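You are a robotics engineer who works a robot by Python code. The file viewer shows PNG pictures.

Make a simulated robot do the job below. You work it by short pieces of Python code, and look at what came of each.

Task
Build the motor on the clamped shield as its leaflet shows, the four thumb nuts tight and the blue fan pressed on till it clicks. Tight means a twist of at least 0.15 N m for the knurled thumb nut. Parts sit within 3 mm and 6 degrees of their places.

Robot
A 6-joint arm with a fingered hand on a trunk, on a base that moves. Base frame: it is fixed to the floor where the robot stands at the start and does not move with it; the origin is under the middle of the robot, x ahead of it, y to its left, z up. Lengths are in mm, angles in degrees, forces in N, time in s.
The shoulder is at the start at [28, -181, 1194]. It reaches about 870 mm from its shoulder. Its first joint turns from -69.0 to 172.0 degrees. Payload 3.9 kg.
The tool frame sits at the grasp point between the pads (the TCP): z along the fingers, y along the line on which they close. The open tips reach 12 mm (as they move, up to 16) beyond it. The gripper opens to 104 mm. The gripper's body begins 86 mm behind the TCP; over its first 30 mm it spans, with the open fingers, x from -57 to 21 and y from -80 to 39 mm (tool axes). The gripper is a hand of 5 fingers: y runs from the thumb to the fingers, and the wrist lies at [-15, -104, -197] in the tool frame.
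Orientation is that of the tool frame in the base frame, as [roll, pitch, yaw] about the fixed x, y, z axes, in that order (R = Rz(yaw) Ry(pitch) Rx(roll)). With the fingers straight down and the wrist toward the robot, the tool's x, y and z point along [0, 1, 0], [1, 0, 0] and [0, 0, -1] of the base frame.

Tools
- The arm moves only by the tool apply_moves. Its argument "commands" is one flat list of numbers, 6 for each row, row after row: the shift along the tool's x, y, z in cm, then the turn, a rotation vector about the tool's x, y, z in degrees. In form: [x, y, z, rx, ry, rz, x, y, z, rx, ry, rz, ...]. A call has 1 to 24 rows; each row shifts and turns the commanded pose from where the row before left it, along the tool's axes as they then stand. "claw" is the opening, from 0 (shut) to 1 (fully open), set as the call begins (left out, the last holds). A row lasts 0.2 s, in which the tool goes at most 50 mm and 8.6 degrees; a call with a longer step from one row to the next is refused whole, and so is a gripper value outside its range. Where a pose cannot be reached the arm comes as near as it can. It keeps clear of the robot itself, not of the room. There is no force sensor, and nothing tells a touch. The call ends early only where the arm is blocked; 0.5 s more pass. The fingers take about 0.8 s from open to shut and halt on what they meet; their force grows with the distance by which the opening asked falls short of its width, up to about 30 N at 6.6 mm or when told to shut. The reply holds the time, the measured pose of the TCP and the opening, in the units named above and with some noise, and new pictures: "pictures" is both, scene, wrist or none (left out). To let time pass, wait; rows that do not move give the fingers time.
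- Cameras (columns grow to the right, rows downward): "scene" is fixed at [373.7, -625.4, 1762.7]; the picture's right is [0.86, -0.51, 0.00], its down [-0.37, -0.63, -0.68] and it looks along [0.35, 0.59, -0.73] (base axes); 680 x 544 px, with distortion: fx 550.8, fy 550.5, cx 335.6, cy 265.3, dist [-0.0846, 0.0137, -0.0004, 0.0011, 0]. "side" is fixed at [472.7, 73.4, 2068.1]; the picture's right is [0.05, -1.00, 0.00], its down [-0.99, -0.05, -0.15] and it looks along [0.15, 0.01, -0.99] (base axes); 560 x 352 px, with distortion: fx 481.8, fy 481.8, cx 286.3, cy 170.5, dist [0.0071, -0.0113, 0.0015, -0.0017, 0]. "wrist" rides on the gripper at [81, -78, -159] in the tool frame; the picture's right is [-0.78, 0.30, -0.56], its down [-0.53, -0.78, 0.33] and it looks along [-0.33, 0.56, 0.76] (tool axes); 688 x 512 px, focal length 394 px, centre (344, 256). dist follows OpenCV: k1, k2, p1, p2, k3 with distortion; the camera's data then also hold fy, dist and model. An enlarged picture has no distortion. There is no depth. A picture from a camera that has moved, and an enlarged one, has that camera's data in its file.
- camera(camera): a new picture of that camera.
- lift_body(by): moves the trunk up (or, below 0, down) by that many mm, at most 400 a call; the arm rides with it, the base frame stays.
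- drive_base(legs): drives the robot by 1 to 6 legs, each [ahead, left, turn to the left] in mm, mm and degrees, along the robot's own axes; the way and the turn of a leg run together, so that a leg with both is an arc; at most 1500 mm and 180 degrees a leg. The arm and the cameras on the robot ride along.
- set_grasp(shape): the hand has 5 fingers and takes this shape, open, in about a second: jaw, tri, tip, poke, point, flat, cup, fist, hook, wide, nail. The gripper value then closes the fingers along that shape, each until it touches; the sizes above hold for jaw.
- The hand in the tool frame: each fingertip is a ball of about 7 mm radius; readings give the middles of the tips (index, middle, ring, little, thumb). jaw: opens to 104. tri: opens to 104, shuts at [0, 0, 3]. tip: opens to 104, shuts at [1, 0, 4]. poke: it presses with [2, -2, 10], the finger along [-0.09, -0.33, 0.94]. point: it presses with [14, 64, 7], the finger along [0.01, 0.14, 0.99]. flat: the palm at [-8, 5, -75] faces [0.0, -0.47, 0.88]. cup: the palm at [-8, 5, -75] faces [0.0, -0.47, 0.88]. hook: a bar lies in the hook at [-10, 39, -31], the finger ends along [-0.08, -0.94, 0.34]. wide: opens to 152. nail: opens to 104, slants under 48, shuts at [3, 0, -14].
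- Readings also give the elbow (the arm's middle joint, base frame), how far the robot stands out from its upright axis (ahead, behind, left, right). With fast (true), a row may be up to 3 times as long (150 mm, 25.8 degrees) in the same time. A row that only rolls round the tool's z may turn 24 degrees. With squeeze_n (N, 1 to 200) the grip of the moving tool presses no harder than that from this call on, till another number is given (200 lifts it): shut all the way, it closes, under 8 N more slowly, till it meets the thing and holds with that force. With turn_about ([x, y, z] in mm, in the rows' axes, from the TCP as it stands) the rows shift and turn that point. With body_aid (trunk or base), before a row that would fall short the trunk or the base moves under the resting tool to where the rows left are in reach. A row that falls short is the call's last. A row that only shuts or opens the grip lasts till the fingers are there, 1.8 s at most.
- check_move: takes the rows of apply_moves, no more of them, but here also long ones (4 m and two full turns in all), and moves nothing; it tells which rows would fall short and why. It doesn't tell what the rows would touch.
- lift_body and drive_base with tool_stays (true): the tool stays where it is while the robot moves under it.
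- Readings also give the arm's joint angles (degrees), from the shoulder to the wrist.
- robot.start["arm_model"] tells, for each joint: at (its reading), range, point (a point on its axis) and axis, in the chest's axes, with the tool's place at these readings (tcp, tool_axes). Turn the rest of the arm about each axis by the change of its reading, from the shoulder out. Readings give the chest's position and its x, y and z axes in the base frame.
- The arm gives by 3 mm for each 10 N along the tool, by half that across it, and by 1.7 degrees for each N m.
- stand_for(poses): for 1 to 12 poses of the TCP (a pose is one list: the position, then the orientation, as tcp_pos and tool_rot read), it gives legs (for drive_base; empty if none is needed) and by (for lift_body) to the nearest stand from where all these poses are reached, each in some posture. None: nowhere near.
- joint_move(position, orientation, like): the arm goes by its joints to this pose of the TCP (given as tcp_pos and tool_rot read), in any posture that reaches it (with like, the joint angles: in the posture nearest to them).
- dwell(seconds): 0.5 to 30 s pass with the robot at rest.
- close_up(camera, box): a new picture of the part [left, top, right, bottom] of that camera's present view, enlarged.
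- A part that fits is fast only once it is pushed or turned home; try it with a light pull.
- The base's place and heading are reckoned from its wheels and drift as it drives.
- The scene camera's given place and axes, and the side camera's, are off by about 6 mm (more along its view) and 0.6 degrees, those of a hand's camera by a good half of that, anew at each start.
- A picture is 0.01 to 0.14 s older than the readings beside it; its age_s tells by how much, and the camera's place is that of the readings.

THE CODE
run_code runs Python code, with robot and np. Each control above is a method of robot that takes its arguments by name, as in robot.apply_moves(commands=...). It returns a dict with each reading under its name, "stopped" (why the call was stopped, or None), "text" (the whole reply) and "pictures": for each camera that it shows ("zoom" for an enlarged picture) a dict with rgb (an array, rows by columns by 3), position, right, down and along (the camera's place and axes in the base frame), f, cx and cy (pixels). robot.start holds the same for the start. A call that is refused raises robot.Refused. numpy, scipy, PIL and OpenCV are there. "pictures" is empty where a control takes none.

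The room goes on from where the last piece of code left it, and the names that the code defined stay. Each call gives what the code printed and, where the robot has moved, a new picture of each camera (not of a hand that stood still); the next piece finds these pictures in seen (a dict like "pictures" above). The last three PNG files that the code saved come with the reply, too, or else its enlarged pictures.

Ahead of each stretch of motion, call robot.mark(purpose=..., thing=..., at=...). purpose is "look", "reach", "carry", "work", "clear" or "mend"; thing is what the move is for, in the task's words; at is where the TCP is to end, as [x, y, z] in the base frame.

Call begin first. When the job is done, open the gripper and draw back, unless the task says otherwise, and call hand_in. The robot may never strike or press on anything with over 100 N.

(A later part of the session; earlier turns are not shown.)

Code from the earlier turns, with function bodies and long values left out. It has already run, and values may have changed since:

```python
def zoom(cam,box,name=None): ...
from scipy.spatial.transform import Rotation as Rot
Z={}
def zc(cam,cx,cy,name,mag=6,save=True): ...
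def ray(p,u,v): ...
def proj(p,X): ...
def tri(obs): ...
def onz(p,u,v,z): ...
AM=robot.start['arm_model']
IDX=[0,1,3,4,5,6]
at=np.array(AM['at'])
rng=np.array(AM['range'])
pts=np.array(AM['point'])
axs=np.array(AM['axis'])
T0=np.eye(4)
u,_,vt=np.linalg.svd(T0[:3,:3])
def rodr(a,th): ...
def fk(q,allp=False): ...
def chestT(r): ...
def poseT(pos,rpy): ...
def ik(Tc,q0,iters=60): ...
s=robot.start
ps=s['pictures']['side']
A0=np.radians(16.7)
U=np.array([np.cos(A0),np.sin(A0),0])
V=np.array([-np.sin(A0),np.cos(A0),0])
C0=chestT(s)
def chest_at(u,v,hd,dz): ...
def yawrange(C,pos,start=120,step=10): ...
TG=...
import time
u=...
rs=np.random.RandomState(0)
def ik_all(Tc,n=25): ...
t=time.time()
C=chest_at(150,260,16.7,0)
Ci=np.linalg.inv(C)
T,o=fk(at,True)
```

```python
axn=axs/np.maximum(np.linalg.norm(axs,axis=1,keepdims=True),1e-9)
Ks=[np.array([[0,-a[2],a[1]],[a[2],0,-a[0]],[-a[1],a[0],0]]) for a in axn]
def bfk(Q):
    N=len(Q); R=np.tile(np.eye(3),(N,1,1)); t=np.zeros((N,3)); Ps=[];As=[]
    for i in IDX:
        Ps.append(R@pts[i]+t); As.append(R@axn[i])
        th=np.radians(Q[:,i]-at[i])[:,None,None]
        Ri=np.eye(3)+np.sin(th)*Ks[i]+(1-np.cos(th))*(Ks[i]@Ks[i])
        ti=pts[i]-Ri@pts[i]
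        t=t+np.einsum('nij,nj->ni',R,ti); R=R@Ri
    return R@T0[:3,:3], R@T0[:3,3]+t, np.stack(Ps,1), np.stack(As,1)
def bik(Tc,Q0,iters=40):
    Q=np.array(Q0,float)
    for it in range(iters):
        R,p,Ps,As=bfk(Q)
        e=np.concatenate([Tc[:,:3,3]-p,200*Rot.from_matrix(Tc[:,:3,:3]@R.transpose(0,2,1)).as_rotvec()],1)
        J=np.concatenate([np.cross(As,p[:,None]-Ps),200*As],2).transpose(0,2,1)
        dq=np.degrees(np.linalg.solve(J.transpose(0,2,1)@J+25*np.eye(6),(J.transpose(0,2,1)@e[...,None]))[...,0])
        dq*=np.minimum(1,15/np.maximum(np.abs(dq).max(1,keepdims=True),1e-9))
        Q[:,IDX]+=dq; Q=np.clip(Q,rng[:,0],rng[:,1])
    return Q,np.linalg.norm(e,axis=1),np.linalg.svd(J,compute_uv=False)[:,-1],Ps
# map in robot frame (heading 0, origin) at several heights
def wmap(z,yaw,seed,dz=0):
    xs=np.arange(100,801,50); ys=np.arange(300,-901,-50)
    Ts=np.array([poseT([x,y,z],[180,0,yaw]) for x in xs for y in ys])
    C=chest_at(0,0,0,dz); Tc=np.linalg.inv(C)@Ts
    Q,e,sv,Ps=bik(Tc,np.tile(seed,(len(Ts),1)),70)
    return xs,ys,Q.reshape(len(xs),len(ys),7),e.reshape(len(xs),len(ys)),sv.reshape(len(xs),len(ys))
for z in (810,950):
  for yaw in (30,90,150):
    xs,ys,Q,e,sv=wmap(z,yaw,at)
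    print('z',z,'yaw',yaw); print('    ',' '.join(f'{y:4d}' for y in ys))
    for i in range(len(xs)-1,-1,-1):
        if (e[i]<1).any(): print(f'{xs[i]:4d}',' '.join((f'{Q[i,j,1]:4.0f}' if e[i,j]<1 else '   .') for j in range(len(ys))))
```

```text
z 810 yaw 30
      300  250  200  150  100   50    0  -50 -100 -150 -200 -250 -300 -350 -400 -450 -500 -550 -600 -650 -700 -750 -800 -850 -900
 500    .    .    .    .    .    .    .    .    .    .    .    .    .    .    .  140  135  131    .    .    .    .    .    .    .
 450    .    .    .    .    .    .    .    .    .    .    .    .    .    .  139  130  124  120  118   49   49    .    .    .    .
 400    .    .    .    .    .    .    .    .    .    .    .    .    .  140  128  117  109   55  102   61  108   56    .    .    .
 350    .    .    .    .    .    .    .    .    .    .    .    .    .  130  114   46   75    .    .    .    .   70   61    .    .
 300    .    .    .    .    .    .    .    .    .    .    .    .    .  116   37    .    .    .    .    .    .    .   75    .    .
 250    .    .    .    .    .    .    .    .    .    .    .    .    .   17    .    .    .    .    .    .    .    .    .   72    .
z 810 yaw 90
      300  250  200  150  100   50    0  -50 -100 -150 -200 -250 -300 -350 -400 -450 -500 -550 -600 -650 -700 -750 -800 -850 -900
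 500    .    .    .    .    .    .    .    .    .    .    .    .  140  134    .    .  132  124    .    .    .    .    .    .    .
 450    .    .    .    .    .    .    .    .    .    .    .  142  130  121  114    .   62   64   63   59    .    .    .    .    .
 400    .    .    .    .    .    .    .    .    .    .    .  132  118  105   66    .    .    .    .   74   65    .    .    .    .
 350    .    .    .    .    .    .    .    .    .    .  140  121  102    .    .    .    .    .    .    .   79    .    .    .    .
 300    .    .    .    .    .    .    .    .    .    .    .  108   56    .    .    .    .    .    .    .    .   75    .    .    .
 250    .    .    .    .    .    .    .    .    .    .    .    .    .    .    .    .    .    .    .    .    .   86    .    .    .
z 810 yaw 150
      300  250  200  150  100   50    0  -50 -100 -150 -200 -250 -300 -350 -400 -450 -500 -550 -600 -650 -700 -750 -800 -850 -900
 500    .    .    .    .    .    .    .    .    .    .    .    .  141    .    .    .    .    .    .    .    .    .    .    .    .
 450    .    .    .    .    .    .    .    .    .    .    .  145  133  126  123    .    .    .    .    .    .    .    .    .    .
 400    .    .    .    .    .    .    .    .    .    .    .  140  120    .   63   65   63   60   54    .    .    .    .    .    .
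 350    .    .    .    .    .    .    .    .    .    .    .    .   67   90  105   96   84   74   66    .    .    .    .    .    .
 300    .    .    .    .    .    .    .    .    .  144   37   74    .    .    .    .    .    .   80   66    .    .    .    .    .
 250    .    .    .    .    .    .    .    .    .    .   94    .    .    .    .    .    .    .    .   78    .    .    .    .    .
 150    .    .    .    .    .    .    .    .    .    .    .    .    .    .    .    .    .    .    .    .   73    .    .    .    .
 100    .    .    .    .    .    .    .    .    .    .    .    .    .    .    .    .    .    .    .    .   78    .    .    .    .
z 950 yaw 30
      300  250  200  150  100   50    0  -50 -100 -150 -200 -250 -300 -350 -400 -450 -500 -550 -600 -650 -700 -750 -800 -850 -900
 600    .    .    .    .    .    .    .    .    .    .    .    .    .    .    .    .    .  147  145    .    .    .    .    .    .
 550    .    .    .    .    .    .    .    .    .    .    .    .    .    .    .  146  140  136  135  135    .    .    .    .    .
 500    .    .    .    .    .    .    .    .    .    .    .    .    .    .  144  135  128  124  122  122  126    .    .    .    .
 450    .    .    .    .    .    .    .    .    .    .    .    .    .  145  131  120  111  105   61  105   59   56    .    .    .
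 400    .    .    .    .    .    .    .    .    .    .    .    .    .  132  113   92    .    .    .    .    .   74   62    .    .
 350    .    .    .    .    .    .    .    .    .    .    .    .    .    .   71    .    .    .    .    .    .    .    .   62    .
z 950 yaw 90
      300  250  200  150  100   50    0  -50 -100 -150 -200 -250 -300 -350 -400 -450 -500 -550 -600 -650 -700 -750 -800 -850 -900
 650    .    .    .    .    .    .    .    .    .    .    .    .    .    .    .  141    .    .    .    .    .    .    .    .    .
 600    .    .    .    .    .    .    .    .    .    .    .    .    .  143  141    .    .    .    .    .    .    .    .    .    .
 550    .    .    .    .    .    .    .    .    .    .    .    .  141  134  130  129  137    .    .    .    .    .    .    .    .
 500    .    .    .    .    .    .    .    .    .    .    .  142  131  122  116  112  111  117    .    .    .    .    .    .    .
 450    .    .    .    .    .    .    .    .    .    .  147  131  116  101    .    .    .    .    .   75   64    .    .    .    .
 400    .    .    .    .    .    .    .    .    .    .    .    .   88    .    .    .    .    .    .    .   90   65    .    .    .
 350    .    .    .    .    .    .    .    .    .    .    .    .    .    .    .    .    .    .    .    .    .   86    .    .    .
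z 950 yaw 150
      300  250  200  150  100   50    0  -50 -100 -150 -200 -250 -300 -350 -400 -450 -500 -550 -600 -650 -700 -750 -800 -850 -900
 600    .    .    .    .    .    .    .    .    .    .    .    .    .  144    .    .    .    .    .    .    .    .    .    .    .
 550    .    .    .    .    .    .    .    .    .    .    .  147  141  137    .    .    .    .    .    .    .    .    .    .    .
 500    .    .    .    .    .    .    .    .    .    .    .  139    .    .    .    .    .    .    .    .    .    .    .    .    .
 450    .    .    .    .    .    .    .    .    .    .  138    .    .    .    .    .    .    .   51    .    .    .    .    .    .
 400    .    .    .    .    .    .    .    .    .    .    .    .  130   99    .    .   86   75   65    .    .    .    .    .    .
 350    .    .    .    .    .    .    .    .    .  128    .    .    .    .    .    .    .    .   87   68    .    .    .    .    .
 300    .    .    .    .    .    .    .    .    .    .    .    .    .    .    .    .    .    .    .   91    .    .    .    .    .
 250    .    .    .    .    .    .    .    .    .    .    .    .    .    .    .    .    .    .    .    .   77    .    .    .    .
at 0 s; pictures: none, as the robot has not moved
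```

```python
def wmap2(z,yaws,seed,dz=0,xs=np.arange(200,901,50),ys=np.arange(300,-801,-50)):
    ok=np.zeros((len(xs),len(ys),len(yaws)),bool); Qs=np.zeros((len(xs),len(ys),len(yaws),7))
    Ci=np.linalg.inv(chest_at(0,0,0,dz))
    for k,yaw in enumerate(yaws):
        Ts=np.array([poseT([x,y,z],[180,0,yaw]) for x in xs for y in ys])
        Q,e,sv,Ps=bik(Ci@Ts,np.tile(seed,(len(Ts),1)),50)
        ok[:,:,k]=((e<1)&(Q[:,1]<80)&(Q[:,5]*seed[5]>0)).reshape(len(xs),len(ys)); Qs[:,:,k]=Q.reshape(len(xs),len(ys),7)
    return xs,ys,ok,Qs
yaws=np.arange(0,241,20)
for seed in ([35,10,0,90,10,-90,-10],):
 for z,dz in ((810,0),(930,0),(810,120),(930,120)):
    xs,ys,ok,Qs=wmap2(z,yaws,np.array(seed,float),dz)
    print('z',z,'dz',dz); print('    ',' '.join(f'{y:7d}' for y in ys[1:-4]))
    for i in range(len(xs)-1,-1,-1):
        if ok[i].any(): print(f'{xs[i]:4d}',' '.join((f'{yaws[ok[i,j]].min():3d}-{yaws[ok[i,j]].max():3d}' if ok[i,j].any() else '      .') for j in range(1,len(ys)-4)))
```

```text
z 810 dz 0
         250     200     150     100      50       0     -50    -100    -150    -200    -250    -300    -350    -400    -450    -500    -550    -600
 700       .       .       .       . 120-120  80-120  60-120  60-120  40-120  40-120  40-120  40-100  40-100  60- 80       .       .       .       .
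 650       .       .       .       . 140-160 120-160  80-160  20-160  20-160  20-160   0-140   0-140  20-120  20-120  20-100  40- 80       .       .
 600       .       .       . 180-180 160-180 140-180 100-180   0-180   0-180   0-180   0-180   0-160   0-160   0-140   0-120   0-100  20- 80  40- 60
 550       .       .       .       . 180-200 140-220 120-220 100-200   0-200   0-180   0-220   0-200   0-180   0-160   0-140   0-140   0-120   0-100
 500       .       .       .       .       . 160-180 140-180 120-180  80-180   0-180   0-180   0-180   0-180   0-180   0-180   0-160   0-140   0-100
 450       .       .       .       .       . 180-180 160-160 120-160 100-160   0-180   0-180   0-180   0-180   0-180   0-180   0-180   0-160   0-120
 400       .       .       .       .       .       . 160-160 140-160 100-160  80-180   0-180   0-180   0-180   0-180   0-180   0-180   0-180   0-140
 350       .       .       .       .       .       .       . 140-160 120-160  80-180   0-180   0-200   0-200   0-200   0-200   0-180   0-180   0-160
 300       .       .       .       .       .       .       .       . 140-180 140-180  40-200   0-200   0-200   0-220   0-200   0-200 180-200 160-180
 250       .       .       .       .       .       .       .       . 180-180 180-200 200-200   0-220   0-220   0-240   0-240 220-240 200-220 180-200
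 200       .       .       .       .       .       .       .       .       .       . 220-220   0-240   0-240   0-  0       .       .       . 240-240
z 930 dz 0
         250     200     150     100      50       0     -50    -100    -150    -200    -250    -300    -350    -400    -450    -500    -550    -600
 750       .       .       .       .       .       .  80-100  80-100  60-100  60-100  60-100  60- 80       .       .       .       .       .       .
 700       .       .       .       . 120-140 100-140  60-140  40-140  20-140  20-140  20-140  20-120  20-120  40-100  40- 80       .       .       .
 650       .       .       . 160-160 140-160 120-160 100-180  20-180   0-180   0-160   0-160   0-160   0-140   0-120   0-120  20-100  40- 80       .
 600       .       .       .       . 160-200 140-200 120-200 100-180   0-180   0-180   0-180   0-180   0-160   0-160   0-140   0-120   0-100  20- 80
 550       .       .       .       . 180-180 160-160 140-160 100-160  80-160   0-160   0-160   0-160   0-160   0-160   0-160   0-140   0-120   0-100
 500       .       .       .       .       .       . 140-140 120-120 100-140  20-160  20-160  20-160  20-160  20-160   0-160   0-160   0-140   0-120
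 450       .       .       .       .       .       .       .       . 100-100  60-160  20-160  20-160  40-180  40-160  20-160  20-160   0-160   0-140
 400       .       .       .       .       .       .       .       .       .  80-160  20-180  40-180  60-180  40-180 160-180  20-160   0-160   0-160
 350       .       .       .       .       .       .       .       .       . 160-180  40-200 180-200 200-200 200-200 200-200   0-180 180-180 160-160
 300       .       .       .       .       .       .       .       .       . 180-200 200-200       . 220-220 220-220 220-220       . 200-200 180-180
 250       .       .       .       .       .       .       .       .       .       . 220-220       .       .       .       .       .       .       .
z 810 dz 120
         250     200     150     100      50       0     -50    -100    -150    -200    -250    -300    -350    -400    -450    -500    -550    -600
 650       .       .       .       . 100-100  80-120  60-120  60-140  40-120  40-120  40-120  40-100  40-100  60- 80       .       .       .       .
 600       .       .       .       . 140-160 120-160  60-160  20-160  20-160  20-160   0-140   0-140  20-120  20-120  20-100  40- 80       .       .
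 550       .       .       . 180-180 160-180 120-180 100-180   0-180   0-180   0-180   0-180   0-160   0-160   0-140   0-120   0-100  20- 80       .
 500       .       .       .       . 180-200 140-220 120-220  80-220   0-220   0-220   0-200   0-200   0-180   0-160   0-140   0-120   0-100   0- 80
 450       .       .       .       . 200-220 160-240 120-240 100-220  60-200   0-200   0-200   0-200   0-240   0-200   0-160   0-140   0-120   0-100
 400       .       .       .       .       . 180-220 140-200 120-200  80-200   0-200   0-200   0-200   0-200   0-200   0-220   0-160   0-140   0-120
 350       .       .       .       .       .       . 160-200 120-200 100-200   0-200   0-200   0-200   0-200   0-200   0-200   0-220   0-160   0-120
 300       .       .       .       .       .       . 160-180 120-180 100-200  60-200   0-200   0-200   0-200   0-220   0-220   0-220   0-220   0-140
 250       .       .       .       .       .       . 180-180 140-180 100-200  80-200   0-200   0-220   0-220   0-220   0-220   0-220   0-220   0-160
 200       .       .       .       .       .       .       . 140-180 100-200  80-200   0-220   0-220   0-220   0-240   0-240   0-240   0-240   0-220
z 930 dz 120
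         250     200     150     100      50       0     -50    -100    -150    -200    -250    -300    -350    -400    -450    -500    -550    -600
 700       .       .       .       . 120-120  80-120  60-120  60-120  40-120  40-120  40-120  40-100  40-100  60- 80       .       .       .       .
 650       .       .       .       . 140-160 120-160  80-160  20-160  20-160  20-160   0-140   0-140  20-120  20-120  20-100  40- 80       .       .
 600       .       .       . 180-180 160-180 140-180 100-180   0-180   0-180   0-180   0-180   0-160   0-160   0-140   0-120   0-100  20- 80  40- 60
 550       .       .       .       . 180-200 140-220 120-220 100-200   0-200   0-180   0-220   0-200   0-180   0-160   0-140   0-140   0-120   0-100
 500       .       .       .       .       . 160-180 140-180 120-180  80-180   0-180   0-180   0-180   0-180   0-180   0-180   0-160   0-140   0-100
 450       .       .       .       .       . 180-180 160-160 120-160 100-160   0-180   0-180   0-180   0-180   0-180   0-180   0-180   0-160   0-120
 400       .       .       .       .       .       . 160-160 140-160 100-160  80-180   0-180   0-180   0-180   0-180   0-180   0-180   0-180   0-140
 350       .       .       .       .       .       .       . 140-160 120-160  80-180   0-180   0-200   0-200   0-200   0-200   0-180   0-180   0-160
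 300       .       .       .       .       .       .       .       . 140-180 140-180  40-200   0-200   0-200   0-220   0-200   0-200 180-200 160-180
 250       .       .       .       .       .       .       .       . 180-180 180-200 200-200   0-220   0-220   0-240   0-240 220-240 200-220 180-200
 200       .       .       .       .       .       .       .       .       .       . 220-220   0-240   0-240   0-  0       .       .       . 240-240
at 0 s; pictures: none, as the robot has not moved
```

```python
t=time.time()
GX=np.arange(-100,751,50); GY=np.arange(-800,151,50); GZ=np.array([650,730,810,890,970]); GW=np.arange(-90,241,15)
Ci=np.linalg.inv(chest_at(0,0,0,0))
gx,gy,gz,gw=np.meshgrid(GX,GY,GZ,GW,indexing='ij')
N=gx.size
Ts=np.tile(np.eye(4),(N,1,1)); Ts[:,:3,:3]=Rot.from_euler('xyz',np.c_[np.full(N,180),np.zeros(N),gw.ravel()],degrees=True).as_matrix(); Ts[:,:3,3]=np.c_[gx.ravel(),gy.ravel(),gz.ravel()]
Tc=Ci@Ts
w=(Tc@np.array([-15,-104,-197,1.]))[:,:3]; d=np.linalg.norm(w-pts[1],axis=1)
cand=np.where((d<720)&(d>200))[0]
GQ=np.zeros((N,7)); GM=np.full(N,-99.); GS=np.zeros(N)
def seedfor(idx,kind):
    Q=np.tile([30,15,0,90,0,-80,0.],(len(idx),1))
    Q[:,4]=np.clip((gw.ravel()[idx]-100)*0.7,-120,120); Q[:,6]=np.clip(-(gw.ravel()[idx]-100)*0.8,-150,150)
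    if kind==1: Q[:,0]=-10; Q[:,1]=45
    return Q
for kind in (0,1):
    idx=cand[GM[cand]<0]
    Q,e,sv,Ps=bik(Tc[idx],seedfor(idx,kind),35)
    m=np.minimum(Q-rng[:,0],rng[:,1]-Q)[:,IDX].min(1)
    good=(e<1)&(Q[:,1]<80)&(Q[:,5]<0)
    GQ[idx[good]]=Q[good]; GM[idx[good]]=m[good]; GS[idx[good]]=sv[good]
    print(kind,good.sum(),time.time()-t)
GM=GM.reshape(gx.shape); GS=GS.reshape(gx.shape); GQ=GQ.reshape(gx.shape+(7,))
for iz in (0,2):
    print('zrel',GZ[iz]); print('    ',' '.join(f'{y:8d}' for y in GY[::-1][2:]))
    for i in range(len(GX)-1,-1,-1):
        ok=(GM[i,:,iz]>5)&(GS[i,:,iz]>35)
        print(f'{GX[i]:4d}',' '.join((f'{GW[ok[j]].min():4d}:{GW[ok[j]].max():3d}' if ok[j].any() else '       .') for j in range(len(GY)-3,-1,-1)))
```

```text
0 6889 11.745810747146606
1 73 19.024007081985474
zrel 650
           50        0      -50     -100     -150     -200     -250     -300     -350     -400     -450     -500     -550     -600     -650     -700     -750     -800
 750        .        .        .        .        .        .        .        .        .        .        .        .        .        .        .        .        .        .
 700        .        .        .        .        .        .        .        .        .        .        .        .        .        .        .        .        .        .
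 650        .        .        .   90:105   75:105   75:105   75: 90        .        .        .        .        .        .        .        .        .        .        .
 600        .  135:135  105:135   45:135   30:135   30:135   30:135   30:120   30:105   45: 90   60: 60        .        .        .        .        .        .        .
 550  165:165  135:165  120:165   90:165   15:165    0:165    0:150    0:150    0:135    0:120   15:105   30: 75        .        .        .        .        .        .
 500        .  150:195  120:195  105:195  -15:195  -30:195  -30:180  -30:165  -30:150  -15:135  -15:120    0:105   15: 75   45: 45        .        .        .        .
 450        .  165:225  135:225  105:240  -60:240  -60:225  -60:225  -60:195  -60:180  -45:165  -45:135  -30:120  -15:105    0: 75   30: 45        .        .        .
 400        .        .  150:210  120:210   90:195  -45:195  -45:195  -45:195  -45:210  -60:195  -60:165  -45:135  -45:120  -15: 90    0: 60        .        .        .
 350        .        .  150:195  120:195   90:195  -30:195  -30:195  -30:195  -30:195  -45:210  -60:210  -75:165  -60:135  -45:105  -30: 75    0: 45        .        .
 300        .        .  165:195  135:195  105:195   60:195  -30:195  -30:210  -30:210  -30:210  -45:210  -60:195  -90:150  -60:120  -45: 90  -15: 45   15: 15        .
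 250        .        .        .  135:195  105:195   75:195  -30:210  -30:210  -30:210  -30:210  -45:210  -45:210  -75:165  -75:120  -60: 90  -30: 30  -15: 30        .
 200        .        .        .  135:195  105:195   75:210  -45:210  -30:210  -30:225  -30:225  -45:225  -60:240  -75:225  -90:135  -75: 90  -45: 30  -30: 15        .
 150        .        .        .  135:195  105:195   75:210  -45:210  -45:225  -30:240  -45:240  -45:240  -60:240  -75:240  -90:135  -90: 15  -60: 15  -45: 15        .
 100        .        .        .  135:195  105:210   75:210  -45:225  -45:240  -45:240  -45:240  -60:240  -60:240  -60:240  -75:225  -90:  0  -75:  0  -45:  0  -15:-15
  50        .        .        .  150:210  150:210  165:225  -60:225  -60:240  -45:240  -60:240  -45:240  -45:240  -45:240  -60:135  -90:-30  -75:  0  -60:  0  -15:-15
   0        .        .        .  180:195  180:225  195:225  -75:240  -60:240  -60:240  -60:240  -45:-30  -45:-45  165:225  135:210  -90:-60  -90:-30  -60:-15  -30:-30
 -50        .        .        .  195:195  210:240  210:240  -75:240  -60:240  -60:-30  -45:-45        .        .  165:210        .        .  -90:-60  -60:-15        .
-100        .        .        .        .  240:240  240:240  -75:-60        .        .        .        .        .  165:180        .        .  -90:-75  -60:-30        .
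zrel 810
           50        0      -50     -100     -150     -200     -250     -300     -350     -400     -450     -500     -550     -600     -650     -700     -750     -800
 750        .        .        .        .        .        .        .        .        .        .        .        .        .        .        .        .        .        .
 700        .  120:120   90:120   60:120   45:120   45:120   45:120   45:105   45: 90        .        .        .        .        .        .        .        .        .
 650        .  135:150  120:150   90:150   15:150   15:150   15:135   15:135   15:120   15:105   30: 90   45: 75        .        .        .        .        .        .
 600  180:180  150:180  120:180  105:180   60:180  -15:180  -15:165  -15:165  -15:150  -15:135    0:120   15:105   15: 75        .        .        .        .        .
 550        .  165:210  135:195  105:180   75:180  -15:180  -15:180  -15:180  -30:165  -30:150  -30:135  -15:120    0:105   15: 90   30: 45        .        .        .
 500        .        .  150:165  120:165   90:165   60:165    0:165    0:165  -15:165  -15:165  -30:165  -45:135  -30:120  -15:105    0: 75   30: 45        .        .
 450        .        .        .  135:150  105:165   75:165    0:165    0:180    0:180    0:180    0:165  -15:165  -30:135  -45:120  -30: 90    0: 60        .        .
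 400        .        .        .  135:150  105:165   75:165    0:180    0:180    0:180    0:180    0:180    0:180  -15:150  -30:120  -45: 30  -30: 75    0: 45        .
 350        .        .        .        .  120:165   90:180   45:180    0:195   15:195   15:195   15:195    0:180  -15:180  -30:  0  -45:  0  -45:  0  -15: 15        .
 300        .        .        .        .  165:165  165:180  180:195    0:210   15:210   15:210  195:210  195:195  195:195        .  -30:-30  -60:-30  -30:-15        .
 250        .        .        .        .        .  195:195  210:210    0: 15   15:225        .        .        .        .        .        .        .        .        .
 200        .        .        .        .        .        .  225:225    0:  0    0:  0        .        .        .        .        .        .        .        .        .
 150        .        .        .        .        .        .        .        .        .        .        .        .        .        .        .        .        .        .
 100        .        .        .        .        .        .        .        .        .        .        .        .        .        .        .        .        .        .
  50        .        .        .        .        .        .        .        .        .        .        .        .        .        .        .        .        .        .
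   0        .        .        .        .        .        .        .        .        .        .        .        .        .        .        .        .        .        .
 -50        .        .        .        .        .        .        .        .        .        .        .        .        .        .        .        .        .        .
-100        .        .        .        .        .        .        .        .        .        .        .        .        .        .        .        .        .        .
at 0 s; pictures: none, as the robot has not moved
```

```python
from scipy.interpolate import RegularGridInterpolator as RGI
OK=((GM>4)&(GS>35)).astype(float)
okf=RGI((GX,GY,GZ),OK,bounds_error=False,fill_value=0)
TG2={'seat':([616,276],[830,960,1030]),'stator':([865,128],[815,900]),'nut4':([654,-72],[806,900]),'nut1':([579,90],[806,900]),'sp4':([796,-24],[815,900]),'fan':([585,645],[800,900]),'top':([475,572],[800,900]),'rotor':([651,480],[890,980])}
def evalstand(u,v,hd,dz,keys):
    B=u*U+v*V; R=Rot.from_euler('z',-hd,degrees=True).as_matrix(); out={}
    for k in keys:
        xy,zs=TG2[k]; p=R@(np.r_[xy,0]-B)
        o=okf([[p[0],p[1],np.clip(z-dz,650,970)] for z in zs]).min(0)>0.6
        best=(0,0,0);st=None
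        for i,b in enumerate(list(o)+[False]):
            if b and st is None: st=i
            if not b and st is not None:
                if i-st>best[0]: best=(i-st,GW[st]+hd,GW[i-1]+hd)
                st=None
        out[k]=best
    return out
res=[]
for dz in (80,150):
 for hd in range(15,100,5):
  for u in (150,175,200):
   for v in range(-150,400,25):
    o=evalstand(u,v,hd,dz,TG2.keys()); res.append((min(x[0] for x in o.values()),o['seat'][0],(u,v,hd,dz),o))
res.sort(key=lambda r:(-r[0],-r[1]))
for r in res[:14]: print(r[0],r[2],' '.join(f'{k}:{x[1]}..{x[2]}' for k,x in r[3].items()))
pp=s['pictures']['scene']
zc('scene',170,380,'t1',mag=2.2); zc('scene',60,420,'t2',mag=2.5);
```

```text
1 (175, 225, 40, 150) seat:70..115 stator:85..85 nut4:-35..-20 nut1:25..70 sp4:10..100 fan:175..175 top:220..235 rotor:40..220
1 (175, 250, 40, 150) seat:85..100 stator:85..85 nut4:-35..-20 nut1:25..40 sp4:40..70 fan:145..175 top:205..235 rotor:25..220
0 (150, 375, 15, 150) seat:15..180 stator:0..0 nut4:60..60 nut1:-15..150 sp4:0..0 fan:0..0 top:0..0 rotor:120..180
0 (200, 250, 30, 150) seat:45..210 stator:0..0 nut4:0..15 nut1:15..75 sp4:30..105 fan:0..0 top:0..0 rotor:135..210
0 (200, 200, 35, 150) seat:50..215 stator:65..110 nut4:5..20 nut1:20..80 sp4:20..80 fan:0..0 top:0..0 rotor:140..215
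0 (175, 175, 40, 150) seat:55..220 stator:55..115 nut4:0..0 nut1:25..85 sp4:10..85 fan:0..0 top:0..0 rotor:115..205
0 (200, 150, 40, 150) seat:55..220 stator:40..145 nut4:0..0 nut1:25..100 sp4:-5..85 fan:0..0 top:0..0 rotor:145..220
0 (200, 175, 40, 150) seat:55..220 stator:55..115 nut4:250..265 nut1:25..85 sp4:-5..85 fan:0..0 top:0..0 rotor:130..220
0 (175, 125, 45, 150) seat:60..225 stator:60..120 nut4:270..270 nut1:30..90 sp4:0..60 fan:0..0 top:0..0 rotor:120..210
0 (200, 125, 45, 150) seat:60..225 stator:30..150 nut4:0..0 nut1:30..90 sp4:0..60 fan:0..0 top:0..0 rotor:135..225
0 (175, 75, 50, 150) seat:65..230 stator:35..155 nut4:0..0 nut1:35..110 sp4:5..65 fan:0..0 top:0..0 rotor:95..215
0 (200, 75, 50, 150) seat:65..230 stator:35..155 nut4:0..0 nut1:35..110 sp4:20..35 fan:0..0 top:0..0 rotor:125..215
0 (175, 50, 55, 150) seat:70..235 stator:40..160 nut4:0..0 nut1:40..115 sp4:10..40 fan:0..0 top:0..0 rotor:55..220
0 (200, 25, 55, 150) seat:70..235 stator:25..175 nut4:0..0 nut1:40..115 sp4:25..40 fan:0..0 top:0..0 rotor:100..220
at 0 s; pictures: t1.png, t2.png
```

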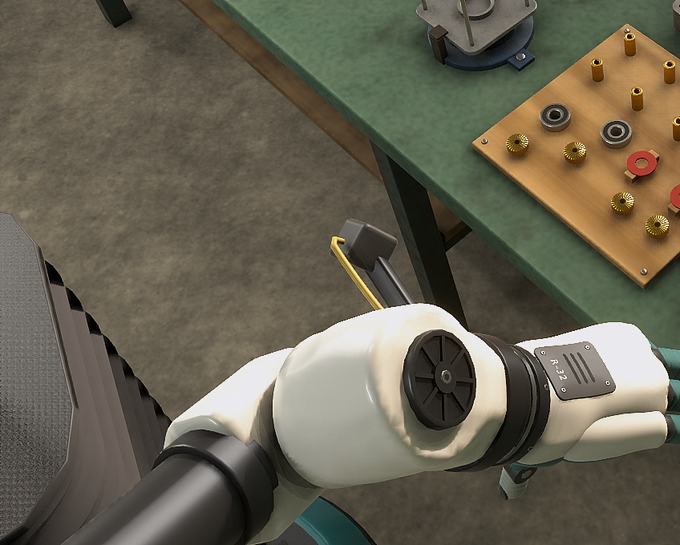

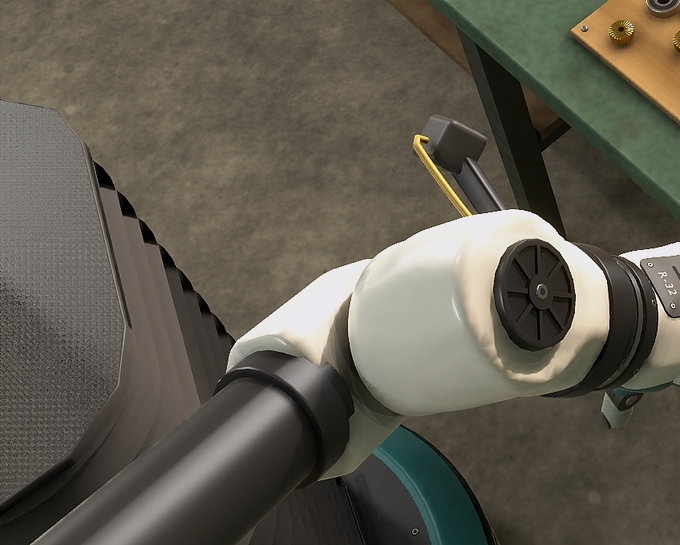

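```python
TG2['wA']=([677,3],[808,900]); TG2['wB']=([695,-55],[808,900]); TG2['rod']=([589,225],[920,980]); TG2['rod1']=([643,326],[920,980]); TG2['nut4']=([654,-72],[806,870])
def rank(keys,hds,vs,n=10,us=(150,175,200)):
    res=[]
    for dz in (0,80,150):
     for hd in hds:
      for u in us:
       for v in vs:
        o=evalstand(u,v,hd,dz,keys); res.append((min(x[0] for x in o.values()),sum(x[0] for x in o.values()),(u,v,hd,dz),o))
    res.sort(key=lambda r:(-r[0],-r[1]))
    for r in res[:n]: print(r[0],r[2],' '.join(f'{k}:{x[1]}..{x[2]}' for k,x in r[3].items()))
rank(['seat','stator','nut4','nut1','sp4','wB','rod','rod1'],range(-10,60,5),range(0,400,25))
print()
rank(['seat','stator','nut4','nut1','sp4','wB','rod','rod1','rotor'],range(-10,60,5),range(0,400,25),6)
print()
rank(['seat','fan','top','rotor'],range(0,70,5),range(200,700,25),6)
```

```text
4 (150, 0, 45, 150) seat:150..195 stator:60..150 nut4:30..90 nut1:30..240 sp4:0..180 wB:30..90 rod:120..210 rod1:120..225
4 (175, 75, 40, 150) seat:115..190 stator:55..145 nut4:25..70 nut1:25..235 sp4:-5..160 wB:25..70 rod:115..205 rod1:130..205
4 (150, 25, 45, 150) seat:105..195 stator:75..120 nut4:30..75 nut1:30..240 sp4:0..165 wB:30..75 rod:120..210 rod1:120..225
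4 (175, 100, 35, 150) seat:140..185 stator:80..125 nut4:20..65 nut1:20..230 sp4:5..155 wB:20..95 rod:110..200 rod1:125..200
4 (150, 25, 40, 150) seat:145..190 stator:85..130 nut4:25..85 nut1:25..235 sp4:10..160 wB:25..115 rod:145..205 rod1:145..220
4 (150, 100, 40, 150) seat:100..190 stator:70..115 nut4:10..55 nut1:25..130 sp4:25..145 wB:10..55 rod:55..220 rod1:85..205
4 (200, 200, 30, 150) seat:105..195 stator:60..105 nut4:0..45 nut1:15..120 sp4:15..135 wB:0..45 rod:45..210 rod1:105..195
4 (175, 150, 35, 150) seat:110..185 stator:65..110 nut4:5..50 nut1:20..125 sp4:20..140 wB:5..50 rod:50..215 rod1:95..200
4 (175, 0, 45, 150) seat:150..195 stator:60..150 nut4:30..75 nut1:75..240 sp4:15..180 wB:30..90 rod:150..210 rod1:135..210
4 (175, 25, 45, 150) seat:135..195 stator:60..150 nut4:30..75 nut1:30..240 sp4:15..105 wB:30..75 rod:120..210 rod1:135..210

4 (175, 75, 40, 150) seat:115..190 stator:55..145 nut4:25..70 nut1:25..235 sp4:-5..160 wB:25..70 rod:115..205 rod1:130..205 rotor:160..205
4 (200, 200, 30, 150) seat:105..195 stator:60..105 nut4:0..45 nut1:15..120 sp4:15..135 wB:0..45 rod:45..210 rod1:105..195 rotor:165..210
4 (200, 225, 30, 150) seat:45..195 stator:60..105 nut4:0..45 nut1:15..90 sp4:30..105 wB:0..45 rod:45..210 rod1:105..195 rotor:150..210
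4 (175, 150, 35, 150) seat:110..185 stator:65..110 nut4:5..50 nut1:20..125 sp4:20..140 wB:5..50 rod:50..215 rod1:95..200 rotor:155..200
3 (150, 0, 45, 150) seat:150..195 stator:60..150 nut4:30..90 nut1:30..240 sp4:0..180 wB:30..90 rod:120..210 rod1:120..225 rotor:150..180
3 (150, 25, 50, 150) seat:65..215 stator:65..125 nut4:20..50 nut1:35..140 sp4:5..95 wB:20..50 rod:50..230 rod1:50..215 rotor:125..185

9 (150, 650, 20, 0) seat:5..125 fan:20..185 top:35..185 rotor:5..170
8 (200, 675, 15, 80) seat:15..120 fan:0..195 top:15..195 rotor:15..165
8 (150, 625, 20, 80) seat:20..125 fan:20..185 top:20..200 rotor:5..155
8 (175, 675, 15, 0) seat:15..120 fan:15..180 top:30..180 rotor:0..165
8 (150, 625, 20, 0) seat:20..125 fan:20..200 top:35..185 rotor:20..170
8 (150, 675, 15, 0) seat:15..120 fan:15..195 top:30..180 rotor:15..150
at 0 s; pictures: none, as the robot has not moved
```

```python
GQ2=np.zeros((N,7)); GM2=np.full(N,-99.); GS2=np.zeros(N)
gwr=gw.ravel()
for kind in (0,1):
    idx=cand[GM2[cand]<0]
    Q=np.tile([30,15,0,90,0,85,0.],(len(idx),1))
    sg=-1 if kind==0 else 1
    Q[:,4]=sg*130; Q[:,6]=-sg*130
    Q,e,sv,Ps=bik(Tc[idx],Q,40)
    m=np.minimum(Q-rng[:,0],rng[:,1]-Q)[:,IDX].min(1)
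    good=(e<1)&(Q[:,1]<80)&(Q[:,5]>0)
    GQ2[idx[good]]=Q[good]; GM2[idx[good]]=m[good]; GS2[idx[good]]=sv[good]; print(good.sum())
GM2=GM2.reshape(gx.shape); GS2=GS2.reshape(gx.shape); GQ2=GQ2.reshape(gx.shape+(7,))
def show(GM,GS,iz):
    print('zrel',GZ[iz],'yaws',GW[4],'..',GW[-3]); js=[list(GY).index(y) for y in (-100,-200,-300,-400,-500,-600)]
    print('    ',' '.join(f'{GY[j]:<17d}' for j in js))
    for i in range(len(GX)-2,7,-1):
        ok=(GM[i,:,iz]>3)&(GS[i,:,iz]>30)
        print(f'{GX[i]:4d}',' '.join(''.join('#' if b else '.' for b in ok[j,4:-2]) for j in js))
for iz in (0,2,3): show(GM,GS,iz); show(GM2,GS2,iz)
```

```text
4598
1171
zrel 650 yaws -30 .. 210
     -100              -200              -300              -400              -500              -600             
 700 ................. ................. ................. ................. ................. .................
 650 ........##....... .......###....... .......#......... ................. ................. .................
 600 .....########.... ....########..... ....#######...... ....#####........ ................. .................
 550 ......########... ..############... ..###########.... ..#########...... ....#####........ .................
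 500 ........########. ################. ##############... .###########..... ..########....... ....###..........
 450 .........######## ################# ################# ##############... ###########...... ..######.........
 400 .........######## ################# ################# ################. #############.... #########........
 350 ..........######. ##...###########. ################# ################# ##############... ##########.......
 300 ..........######. ......##########. ################# ################# ################# #######..##......
zrel 650 yaws -30 .. 210
     -100              -200              -300              -400              -500              -600             
 700 ................. ................. ................. ................. ................. .................
 650 ................. ......#.......... ................. ................. ................. .................
 600 ....###...##..... ....##...###..... ...##...###...... .......#......... ................. .................
 550 ...####...####... ..####...####.... ..###...####..... ..#.....##....... .......#......... .................
 500 .######...######. ######...######.. #####....#####... ###.....####..... .......###....... .................
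 450 #######...####### ######...######## ####.....#######. ........######... .......####...... ......##.........
 400 #....##...####### .#####...######## ####.....######## ........########. ........####..... .......##........
 350 ......#...####### .#####...######## .###.....######## .........######## ........#####.... .......###.......
 300 ......#...####### .#####....####### .###.....######## .........######## .........######.. .......###.......
zrel 810 yaws -30 .. 210
     -100              -200              -300              -400              -500              -600             
 700 ......#####...... .....######...... .....#####....... ......##......... ................. .................
 650 ......#######.... ...##########.... ...#########..... ...#######....... .....###......... .................
 600 ........#######.. .##############.. .#############... .###########..... ..########....... .................
 550 .........#######. .##############.. ###############.. ##############... .##########...... ..#######........
 500 ..........####... .##############.. .##############.. .##############.. #############.... .#########.......
 450 ..........####... ......########... ..#############.. ..#############.. .#############... ###########......
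 400 ...........##.... .......########.. ..#############.. ..######...####.. .#####.....####.. #####.....##.....
 350 ............#.... ........#######.. ..#######...####. ...###.......###. ..##.........##.. ###.........#....
 300 ............#.... ............####. ..#####........## ...##..........## ...............#. #................
zrel 810 yaws -30 .. 210
     -100              -200              -300              -400              -500              -600             
 700 .....##...#...... .....#...##...... ........##....... ................. ................. .................
 650 ...####...###.... ...###...####.... ..###...####..... ...#....##....... ................. .................
 600 ..#####...#####.. .#####...#####... .####....####.... .##.....####..... .......###....... .................
 550 ..#####...####### ..####...######## ..##.....######.. .#......#####.... #.......###...... .......#.........
 500 ......#...######. ...###....######. ...#.....#######. .........######.. ........####..... .......###.......
 450 ......#...#####.. ...###....#####.. ..........#####.. .........######.. ........######... .......####......
 400 ..........#####.. ...###....######. ..........######. ..........######. ..........#####.. .........##......
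 350 ..........#####.. ..####.....#####. ...........#####. .............###. ............###.. ...........#.....
 300 ..........#####.. ...........#####. ..............### ...............## ..............##. .................
zrel 890 yaws -30 .. 210
     -100              -200              -300              -400              -500              -600             
 700 .....#######..... ....########..... ....#######...... .....####........ ................. .................
 650 .......#######... ..############... ..###########.... ..#########...... ....#####........ .................
 600 .........#######. .##############.. ##############... .############.... ..#########...... ....####.........
 550 .........#####... ..############... ..############... .#############... ############..... ..#######........
 500 ..........##..... ..#...#######.... ...###########... ..############... .############.... ###########......
 450 ................. .......#######... ...###########... ...#####..####... ..####....####... ######...###.....
 400 ................. ........######... ...######...###.. ....##.......##.. ...#.........#... .##........#.....
 350 ................. .............##.. ....##........##. ...............#. ..............#.. .................
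 300 ................. ..............##. ....#...........# ................. ................# .................
zrel 890 yaws -30 .. 210
     -100              -200              -300              -400              -500              -600             
 700 .....##...##..... ....##...###..... ....#...###...... ........#........ ................. .................
 650 ...####...####... ..####...####.... ..###....###..... ..##....###...... .......##........ .................
 600 ...####...######. ...###...######.. ...#.....#####... ###.....####..... .#......##....... .................
 550 .....##...#####.. ....##....#####.. .........######.. .........#####... #.......####..... .......##........
 500 ......#...#####.. .....#....#####.. ..........#####.. .........#####... ........#####.... .......###.......
 450 ..........####... ..........#####.. ..........#####.. .........######.. ..........####... ........###......
 400 ..........####... ...........####.. ..........#####.. ............###.. ............##... ...........#.....
 350 ...........###... ...........####.. .............###. ..............##. ..............#.. .................
 300 ...........###... .............###. ...............#. ................# ................. .................
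at 0 s; pictures: none, as the robot has not moved
```

```python
from scipy.spatial import cKDTree
gi=np.where(GM.ravel()>=0)[0]
KD=cKDTree(np.c_[gx.ravel()[gi],gy.ravel()[gi],gz.ravel()[gi],gw.ravel()[gi]*3]); GQf=GQ.reshape(-1,7)[gi]
def solve_world(Ts,C):
    Tc=np.linalg.inv(C)@Ts
    Tr=chest_at(0,0,0,0)@Tc
    yw=np.degrees(np.arctan2(Tr[:,1,0],Tr[:,0,0])); yw=np.where(yw<-100,yw+360,yw)
    _,j=KD.query(np.c_[Tr[:,:3,3],yw*3])
    Q,e,sv,Ps=bik(Tc,GQf[j],20)
    m=np.minimum(Q-rng[:,0],rng[:,1]-Q)[:,IDX].min(1)
    return Q,np.where((e<1)&(Q[:,5]<0)&(Q[:,1]<80),m,-99),sv,Ps@C[:3,:3].T+C[:3,3]
YW=np.arange(0,231,10)
TG3={'seat':([616,276],[835,970]),'rod1':([643,326],[870,970]),'rod2':([667,248],[870,970]),'rod3':([589,225],[870,970]),'rod4':([566,303],[870,970]),'jighi':([616,276],[1040]),
'wA':([677,3],[808,880]),'wB':([695,-55],[808,880]),'nut4':([654,-72],[806,880]),'nut1':([579,90],[806,900]),'sp4':([796,-24],[815,880]),'sp1':([744,150],[815,900]),'stator':([865,128],[815,900]),'rotor':([651,480],[890,980])}
def table(C,TG,pr=True):
    Ts=np.array([poseT(list(xy)+[z],[180,0,y]) for xy,zs in TG.values() for z in zs for y in YW])
    Q,m,sv,Ps=solve_world(Ts,C); ok=((m>3)&(sv>30)).reshape(-1,len(YW)); i=0; out={}
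    for k,(xy,zs) in TG.items():
        out[k]=ok[i:i+len(zs)].all(0); i+=len(zs)
    if pr:
        print('        0         100       200')
        for k,o in out.items(): print(f'{k:7s}',''.join('#' if b else '.' for b in o))
    return out
def longest(o):
    b=c=0
    for x in o:
        c=c+1 if x else 0; b=max(b,c)
    return b
res=[];t=time.time()
for dz in (100,150):
 for hd in (10,20,30):
  for u in (130,165,200):
   for v in (200,240,280,320):
    o=table(chest_at(u,v,hd,dz),TG3,False); res.append(((u,v,hd,dz),{k:longest(x) for k,x in o.items()}))
print(time.time()-t)
sc=lambda d: min(d['rod1'],d['rod2'],d['rod3'],d['rod4'],d['seat'])+min(8,min(d['wB'],d['nut4'],d['sp4'],d['nut1'],d['sp1'],d['jighi']))*1.5
res.sort(key=lambda r:-sc(r[1]))
for r in res[:14]: print(r)
```

```text
11.581547021865845
((130, 240, 30, 100), {'seat': 18, 'rod1': 18, 'rod2': 18, 'rod3': 18, 'rod4': 18, 'jighi': 15, 'wA': 11, 'wB': 9, 'nut4': 6, 'nut1': 6, 'sp4': 8, 'sp1': 16, 'stator': 0, 'rotor': 10})
((165, 280, 30, 150), {'seat': 19, 'rod1': 20, 'rod2': 20, 'rod3': 20, 'rod4': 19, 'jighi': 16, 'wA': 17, 'wB': 10, 'nut4': 6, 'nut1': 7, 'sp4': 5, 'sp1': 14, 'stator': 0, 'rotor': 13})
((130, 280, 30, 100), {'seat': 17, 'rod1': 18, 'rod2': 18, 'rod3': 18, 'rod4': 17, 'jighi': 14, 'wA': 10, 'wB': 9, 'nut4': 5, 'nut1': 5, 'sp4': 5, 'sp1': 15, 'stator': 0, 'rotor': 18})
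((165, 240, 30, 150), {'seat': 20, 'rod1': 19, 'rod2': 20, 'rod3': 20, 'rod4': 14, 'jighi': 17, 'wA': 18, 'wB': 11, 'nut4': 7, 'nut1': 9, 'sp4': 9, 'sp1': 16, 'stator': 0, 'rotor': 10})
((130, 240, 30, 150), {'seat': 20, 'rod1': 20, 'rod2': 20, 'rod3': 19, 'rod4': 19, 'jighi': 17, 'wA': 16, 'wB': 14, 'nut4': 10, 'nut1': 22, 'sp4': 2, 'sp1': 13, 'stator': 0, 'rotor': 10})
((165, 200, 30, 150), {'seat': 19, 'rod1': 19, 'rod2': 20, 'rod3': 19, 'rod4': 10, 'jighi': 16, 'wA': 20, 'wB': 17, 'nut4': 8, 'nut1': 12, 'sp4': 11, 'sp1': 17, 'stator': 0, 'rotor': 7})
((200, 320, 20, 100), {'seat': 17, 'rod1': 17, 'rod2': 18, 'rod3': 18, 'rod4': 12, 'jighi': 16, 'wA': 17, 'wB': 14, 'nut4': 6, 'nut1': 6, 'sp4': 8, 'sp1': 17, 'stator': 0, 'rotor': 6})
((130, 200, 30, 150), {'seat': 19, 'rod1': 20, 'rod2': 20, 'rod3': 19, 'rod4': 11, 'jighi': 16, 'wA': 18, 'wB': 16, 'nut4': 11, 'nut1': 22, 'sp4': 6, 'sp1': 14, 'stator': 0, 'rotor': 6})
((165, 280, 20, 100), {'seat': 17, 'rod1': 12, 'rod2': 18, 'rod3': 17, 'rod4': 9, 'jighi': 14, 'wA': 17, 'wB': 15, 'nut4': 16, 'nut1': 10, 'sp4': 7, 'sp1': 16, 'stator': 0, 'rotor': 6})
((200, 280, 20, 150), {'seat': 19, 'rod1': 12, 'rod2': 20, 'rod3': 19, 'rod4': 9, 'jighi': 12, 'wA': 17, 'wB': 15, 'nut4': 16, 'nut1': 22, 'sp4': 7, 'sp1': 16, 'stator': 0, 'rotor': 7})
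((200, 240, 30, 150), {'seat': 19, 'rod1': 19, 'rod2': 19, 'rod3': 20, 'rod4': 12, 'jighi': 18, 'wA': 9, 'wB': 8, 'nut4': 5, 'nut1': 8, 'sp4': 12, 'sp1': 19, 'stator': 6, 'rotor': 8})
((130, 320, 20, 150), {'seat': 20, 'rod1': 19, 'rod2': 19, 'rod3': 20, 'rod4': 19, 'jighi': 17, 'wA': 12, 'wB': 6, 'nut4': 11, 'nut1': 20, 'sp4': 0, 'sp1': 7, 'stator': 0, 'rotor': 8})
((165, 320, 20, 150), {'seat': 20, 'rod1': 20, 'rod2': 21, 'rod3': 19, 'rod4': 19, 'jighi': 17, 'wA': 14, 'wB': 11, 'nut4': 13, 'nut1': 22, 'sp4': 0, 'sp1': 11, 'stator': 0, 'rotor': 9})
((130, 280, 30, 150), {'seat': 20, 'rod1': 20, 'rod2': 20, 'rod3': 19, 'rod4': 19, 'jighi': 17, 'wA': 15, 'wB': 12, 'nut4': 9, 'nut1': 10, 'sp4': 0, 'sp1': 12, 'stator': 0, 'rotor': 16})
at 0 s; pictures: none, as the robot has not moved
```

```python
for st in [(165,240,30,150),(165,240,27,130),(160,230,28,120),(180,260,26,130)]:
    print(st); table(chest_at(*st),TG3)
```

```text
(165, 240, 30, 150)
        0         100       200
seat    ..####################..
rod1    ..###################...
rod2    ..####################..
rod3    ...####################.
rod4    ..#.....##############..
jighi   ....#################...
wA      ##################......
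wB      ###########.####........
nut4    #######........##.......
nut1    ..#########.......######
sp4     ...#########............
sp1     .################.......
stator  ........................
rotor   ............##########..
(165, 240, 27, 130)
        0         100       200
seat    ..###################...
rod1    ..###################...
rod2    ..###################...
rod3    ...###################..
rod4    ..........###########...
jighi   ....################....
wA      ###################.....
wB      ################........
nut4    #######........##.......
nut1    ..#########.......######
sp4     ...#########............
sp1     .#################......
stator  ........................
rotor   ..............########..
(160, 230, 28, 120)
        0         100       200
seat    ...##################...
rod1    ..###################...
rod2    ...##################...
rod3    ...###################..
rod4    ..........##########....
jighi   ....################....
wA      ###################.....
wB      ###########.####........
nut4    ######..........##......
nut1    ..#########.......######
sp4     ...##########...........
sp1     ##################......
stator  ........................
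rotor   ..............########..
(180, 260, 26, 130)
        0         100       200
seat    ..###################...
rod1    ..###################...
rod2    ..###################...
rod3    ...###################..
rod4    ..........###########...
jighi   ....################....
wA      ##################......
wB      ################........
nut4    ######.........##.......
nut1    ..########........######
sp4     ...#########............
sp1     ##################......
stator  ........................
rotor   ..............#########.
at 0 s; pictures: none, as the robot has not moved
```

```python
LOG=[]; VIEWS={}
def brief(r):
    print('t',r['time'],'pos',r['tcp_pos'],'rot',r['tool_rot'],'w',r['gripper_width'],'q',r['joint angles'],'stop',r['stopped'])
def keep(r):
    global last
    last=r; LOG.append({k:v for k,v in r.items() if k!='pictures'}); return r
def leg_to(r,u,v,hd):
    x,y,h=r['robot x, y, heading']; B=u*U+v*V
    th=np.radians(hd-h); d=Rot.from_euler('z',-h,degrees=True).apply([B[0]-x,B[1]-y,0])[:2]
    if abs(th)>1e-4:
        Vm=np.array([[np.sin(th),-(1-np.cos(th))],[1-np.cos(th),np.sin(th)]])/th; d=np.linalg.solve(Vm,d)
    return [float(d[0]),float(d[1]),float(hd-h)]
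robot.mark(purpose='reach',thing='red washer',at=[677,3,808])
r=keep(robot.lift_body(by=135)); print(r['text'])
lg=leg_to(r,155,255,29); print(lg)
r=keep(robot.drive_base(legs=[lg])); print(r['text'])
```

```text
time: 2.3
tcp_pos: [471.6, -336.3, 1199.9]
tool_rot: [-180.0, -0.2, 89.8]
gripper_width: 103.7
shape: jaw
fingertips: [[5.6, 57.4, 2.7], [-10.7, 58.0, 3.8], [-28.0, 59.0, 0.2], [-43.2, 57.3, -18.6], [0.2, -59.7, 2.1]]
joint angles: [-14.7, 128.5, 0.0, 125.8, 72.9, -30.5, 64.9]
elbow: [90.5, -438.4, 1524.4]
trunk travel left (down, up): [-435.0, 22.0]
robot x, y, heading: [1.0, 1.4, -0.1]
stands out: [548.0, 284.0, 284.0, 526.0]
chest position: [-28.6, -5.0, 1331.5]
chest axes: [[1.0, 0.0, -0.0024], [0.0, 1.0, 0.0036], [0.0024, -0.0036, 1.0]]
[145.106118746275, 262.59580353419926, 29.1]
time: 5.0
tcp_pos: [646.8, 215.7, 1199.6]
tool_rot: [179.9, 0.1, 118.5]
gripper_width: 104.0
shape: jaw
fingertips: [[5.6, 57.4, 2.7], [-10.7, 58.0, 3.8], [-28.0, 59.0, 0.2], [-43.2, 57.3, -18.6], [0.2, -59.7, 2.1]]
joint angles: [-14.6, 128.4, 0.0, 125.8, 72.9, -30.5, 64.8]
elbow: [362.7, -57.2, 1524.6]
trunk travel left (down, up): [-435.0, 22.0]
robot x, y, heading: [72.2, 284.9, 28.4]
stands out: [548.0, 286.0, 284.0, 526.0]
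chest position: [49.2, 267.5, 1332.5]
chest axes: [[0.8783, 0.4781, -0.0022], [-0.4781, 0.8783, 0.0032], [0.0035, -0.0018, 1.0]]
at 5 s; pictures: scene, wrist, side
```

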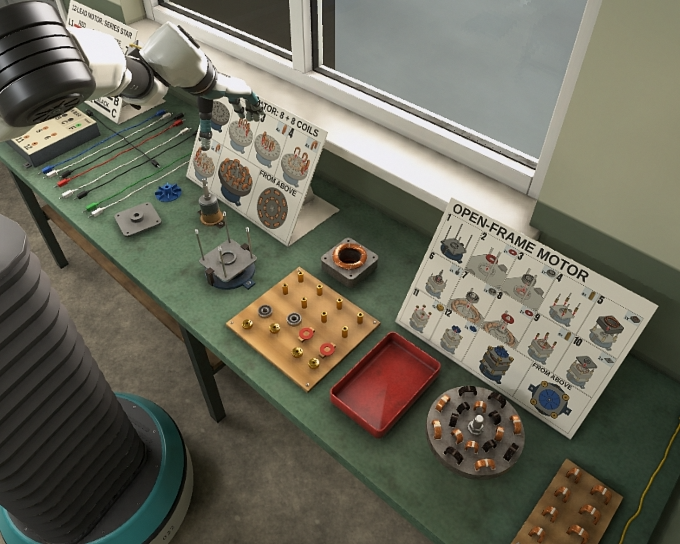

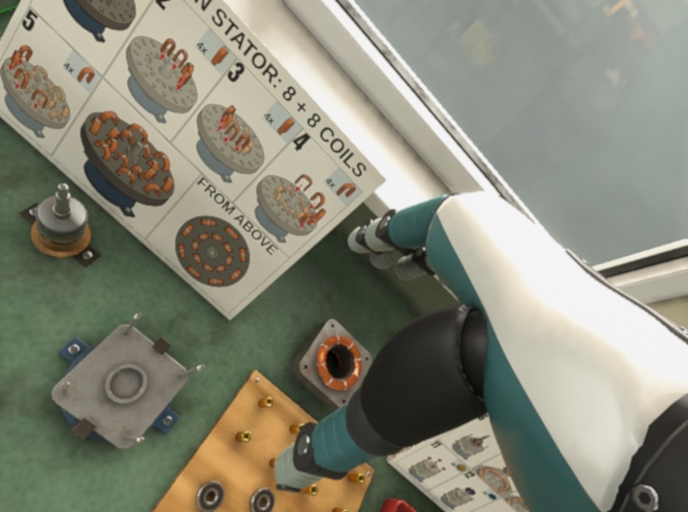

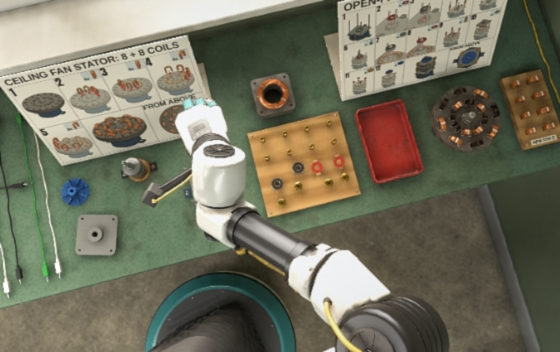

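```python
for i in range(4):
    r=robot.camera(camera='wrist'); p=r['pictures']['wrist']
    print({k:v for k,v in r.items() if k not in('pictures','text')} if i==0 else '', p['position'],np.round(p['right'],4).tolist(),np.round(p['along'],4).tolist())
print(r['text'])
zc('wrist',128,380,'w0_jig',mag=3.6); zc('wrist',320,375,'w0_st',mag=4); zc('wrist',245,460,'w0_b',mag=4)
for k in ('w0_jig','w0_st','w0_b'): print({a:np.round(v,4).tolist() for a,v in Z[k].items() if a not in('rgb','cam')})
```

```text
{'stopped': None, 'taken': ''} [ 538.9  249.5 1358.9] [0.6303, -0.5411, 0.5567] [0.6484, -0.0274, -0.7608]
 [ 538.9  249.5 1358.9] [0.6303, -0.5411, 0.5567] [0.6484, -0.0274, -0.7608]
 [ 538.9  249.5 1358.9] [0.6303, -0.5411, 0.5567] [0.6484, -0.0274, -0.7608]
 [ 538.9  249.5 1358.9] [0.6303, -0.5411, 0.5567] [0.6484, -0.0274, -0.7608]
taken
{'position': [538.9, 249.5, 1358.9], 'right': [0.6303, -0.5411, 0.5567], 'down': [-0.4269, -0.8405, -0.3336], 'along': [0.6484, -0.0274, -0.7608], 'f': 1417.5, 'cx': 1121.2, 'cy': -190.2, 'age_s': 0.045}
{'position': [538.9, 249.5, 1358.9], 'right': [0.6303, -0.5411, 0.5567], 'down': [-0.4269, -0.8405, -0.3336], 'along': [0.6484, -0.0274, -0.7608], 'f': 1575.8, 'cx': 440.0, 'cy': -220.0, 'age_s': 0.045}
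{'position': [538.9, 249.5, 1358.9], 'right': [0.6303, -0.5411, 0.5567], 'down': [-0.4269, -0.8405, -0.3336], 'along': [0.6484, -0.0274, -0.7608], 'f': 1575.8, 'cx': 740.0, 'cy': -512.0, 'age_s': 0.045}
at 5 s; pictures: w0_jig.png, w0_st.png, w0_b.png
```

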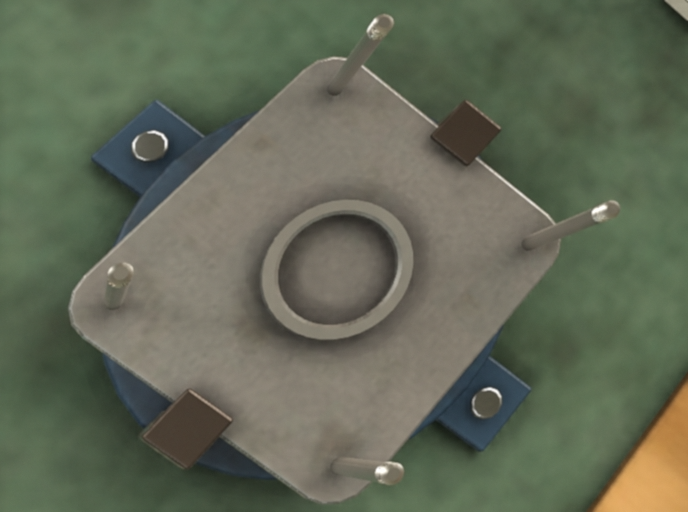

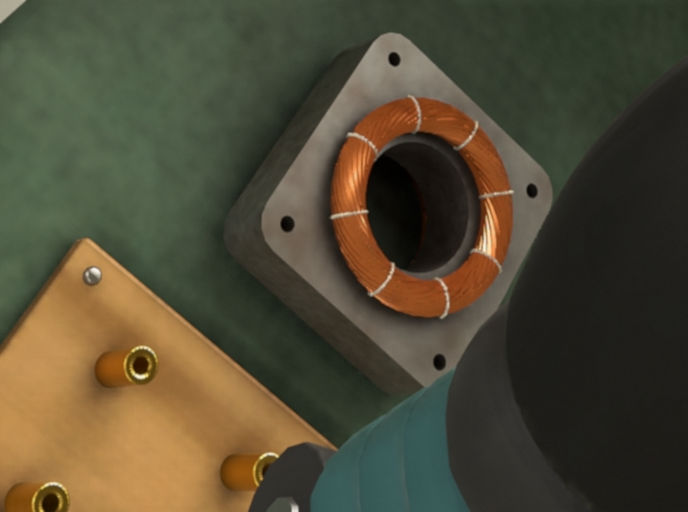

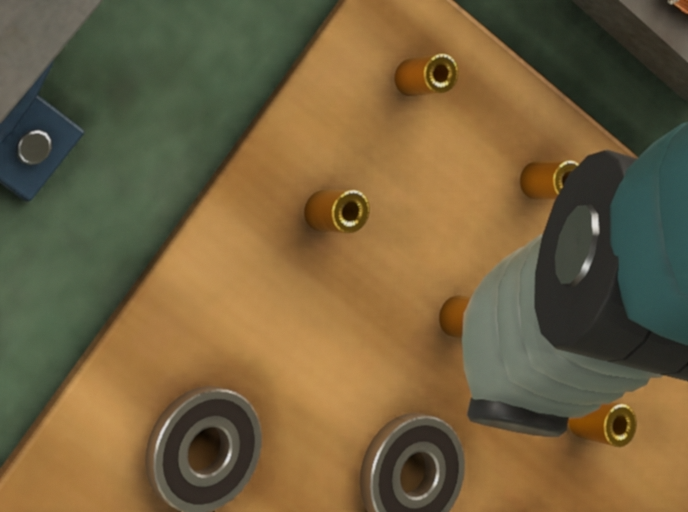

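```python
r=keep(robot.set_grasp(shape='tip')); print(r['text'])
zc('scene',215,90,'h1',mag=4.5); zc('side',195,125,'h2',mag=4); 
r2=robot.camera(camera='wrist'); print(r2['pictures']['wrist']['position'])
```

```text
time: 5.9
tcp_pos: [646.8, 215.4, 1199.9]
tool_rot: [179.9, 0.1, 118.5]
gripper_width: 97.5
shape: tip
fingertips: [[0.6, 57.8, 1.0], [-8.5, -2.7, -41.5], [-25.3, -8.0, -51.4], [-35.9, -9.0, -55.8], [0.2, -59.7, 2.1]]
joint angles: [-14.6, 128.5, 0.0, 125.8, 72.8, -30.5, 65.0]
elbow: [362.7, -57.2, 1524.6]
trunk travel left (down, up): [-435.0, 22.0]
robot x, y, heading: [72.2, 284.8, 28.4]
stands out: [539.0, 286.0, 284.0, 526.0]
chest position: [48.2, 266.7, 1331.3]
chest axes: [[0.8783, 0.478, -0.0022], [-0.478, 0.8783, 0.0035], [0.0036, -0.0021, 1.0]]
[ 538.8  249.5 1359.1]
at 7 s; pictures: scene, wrist, side, h1.png, h2.png
```

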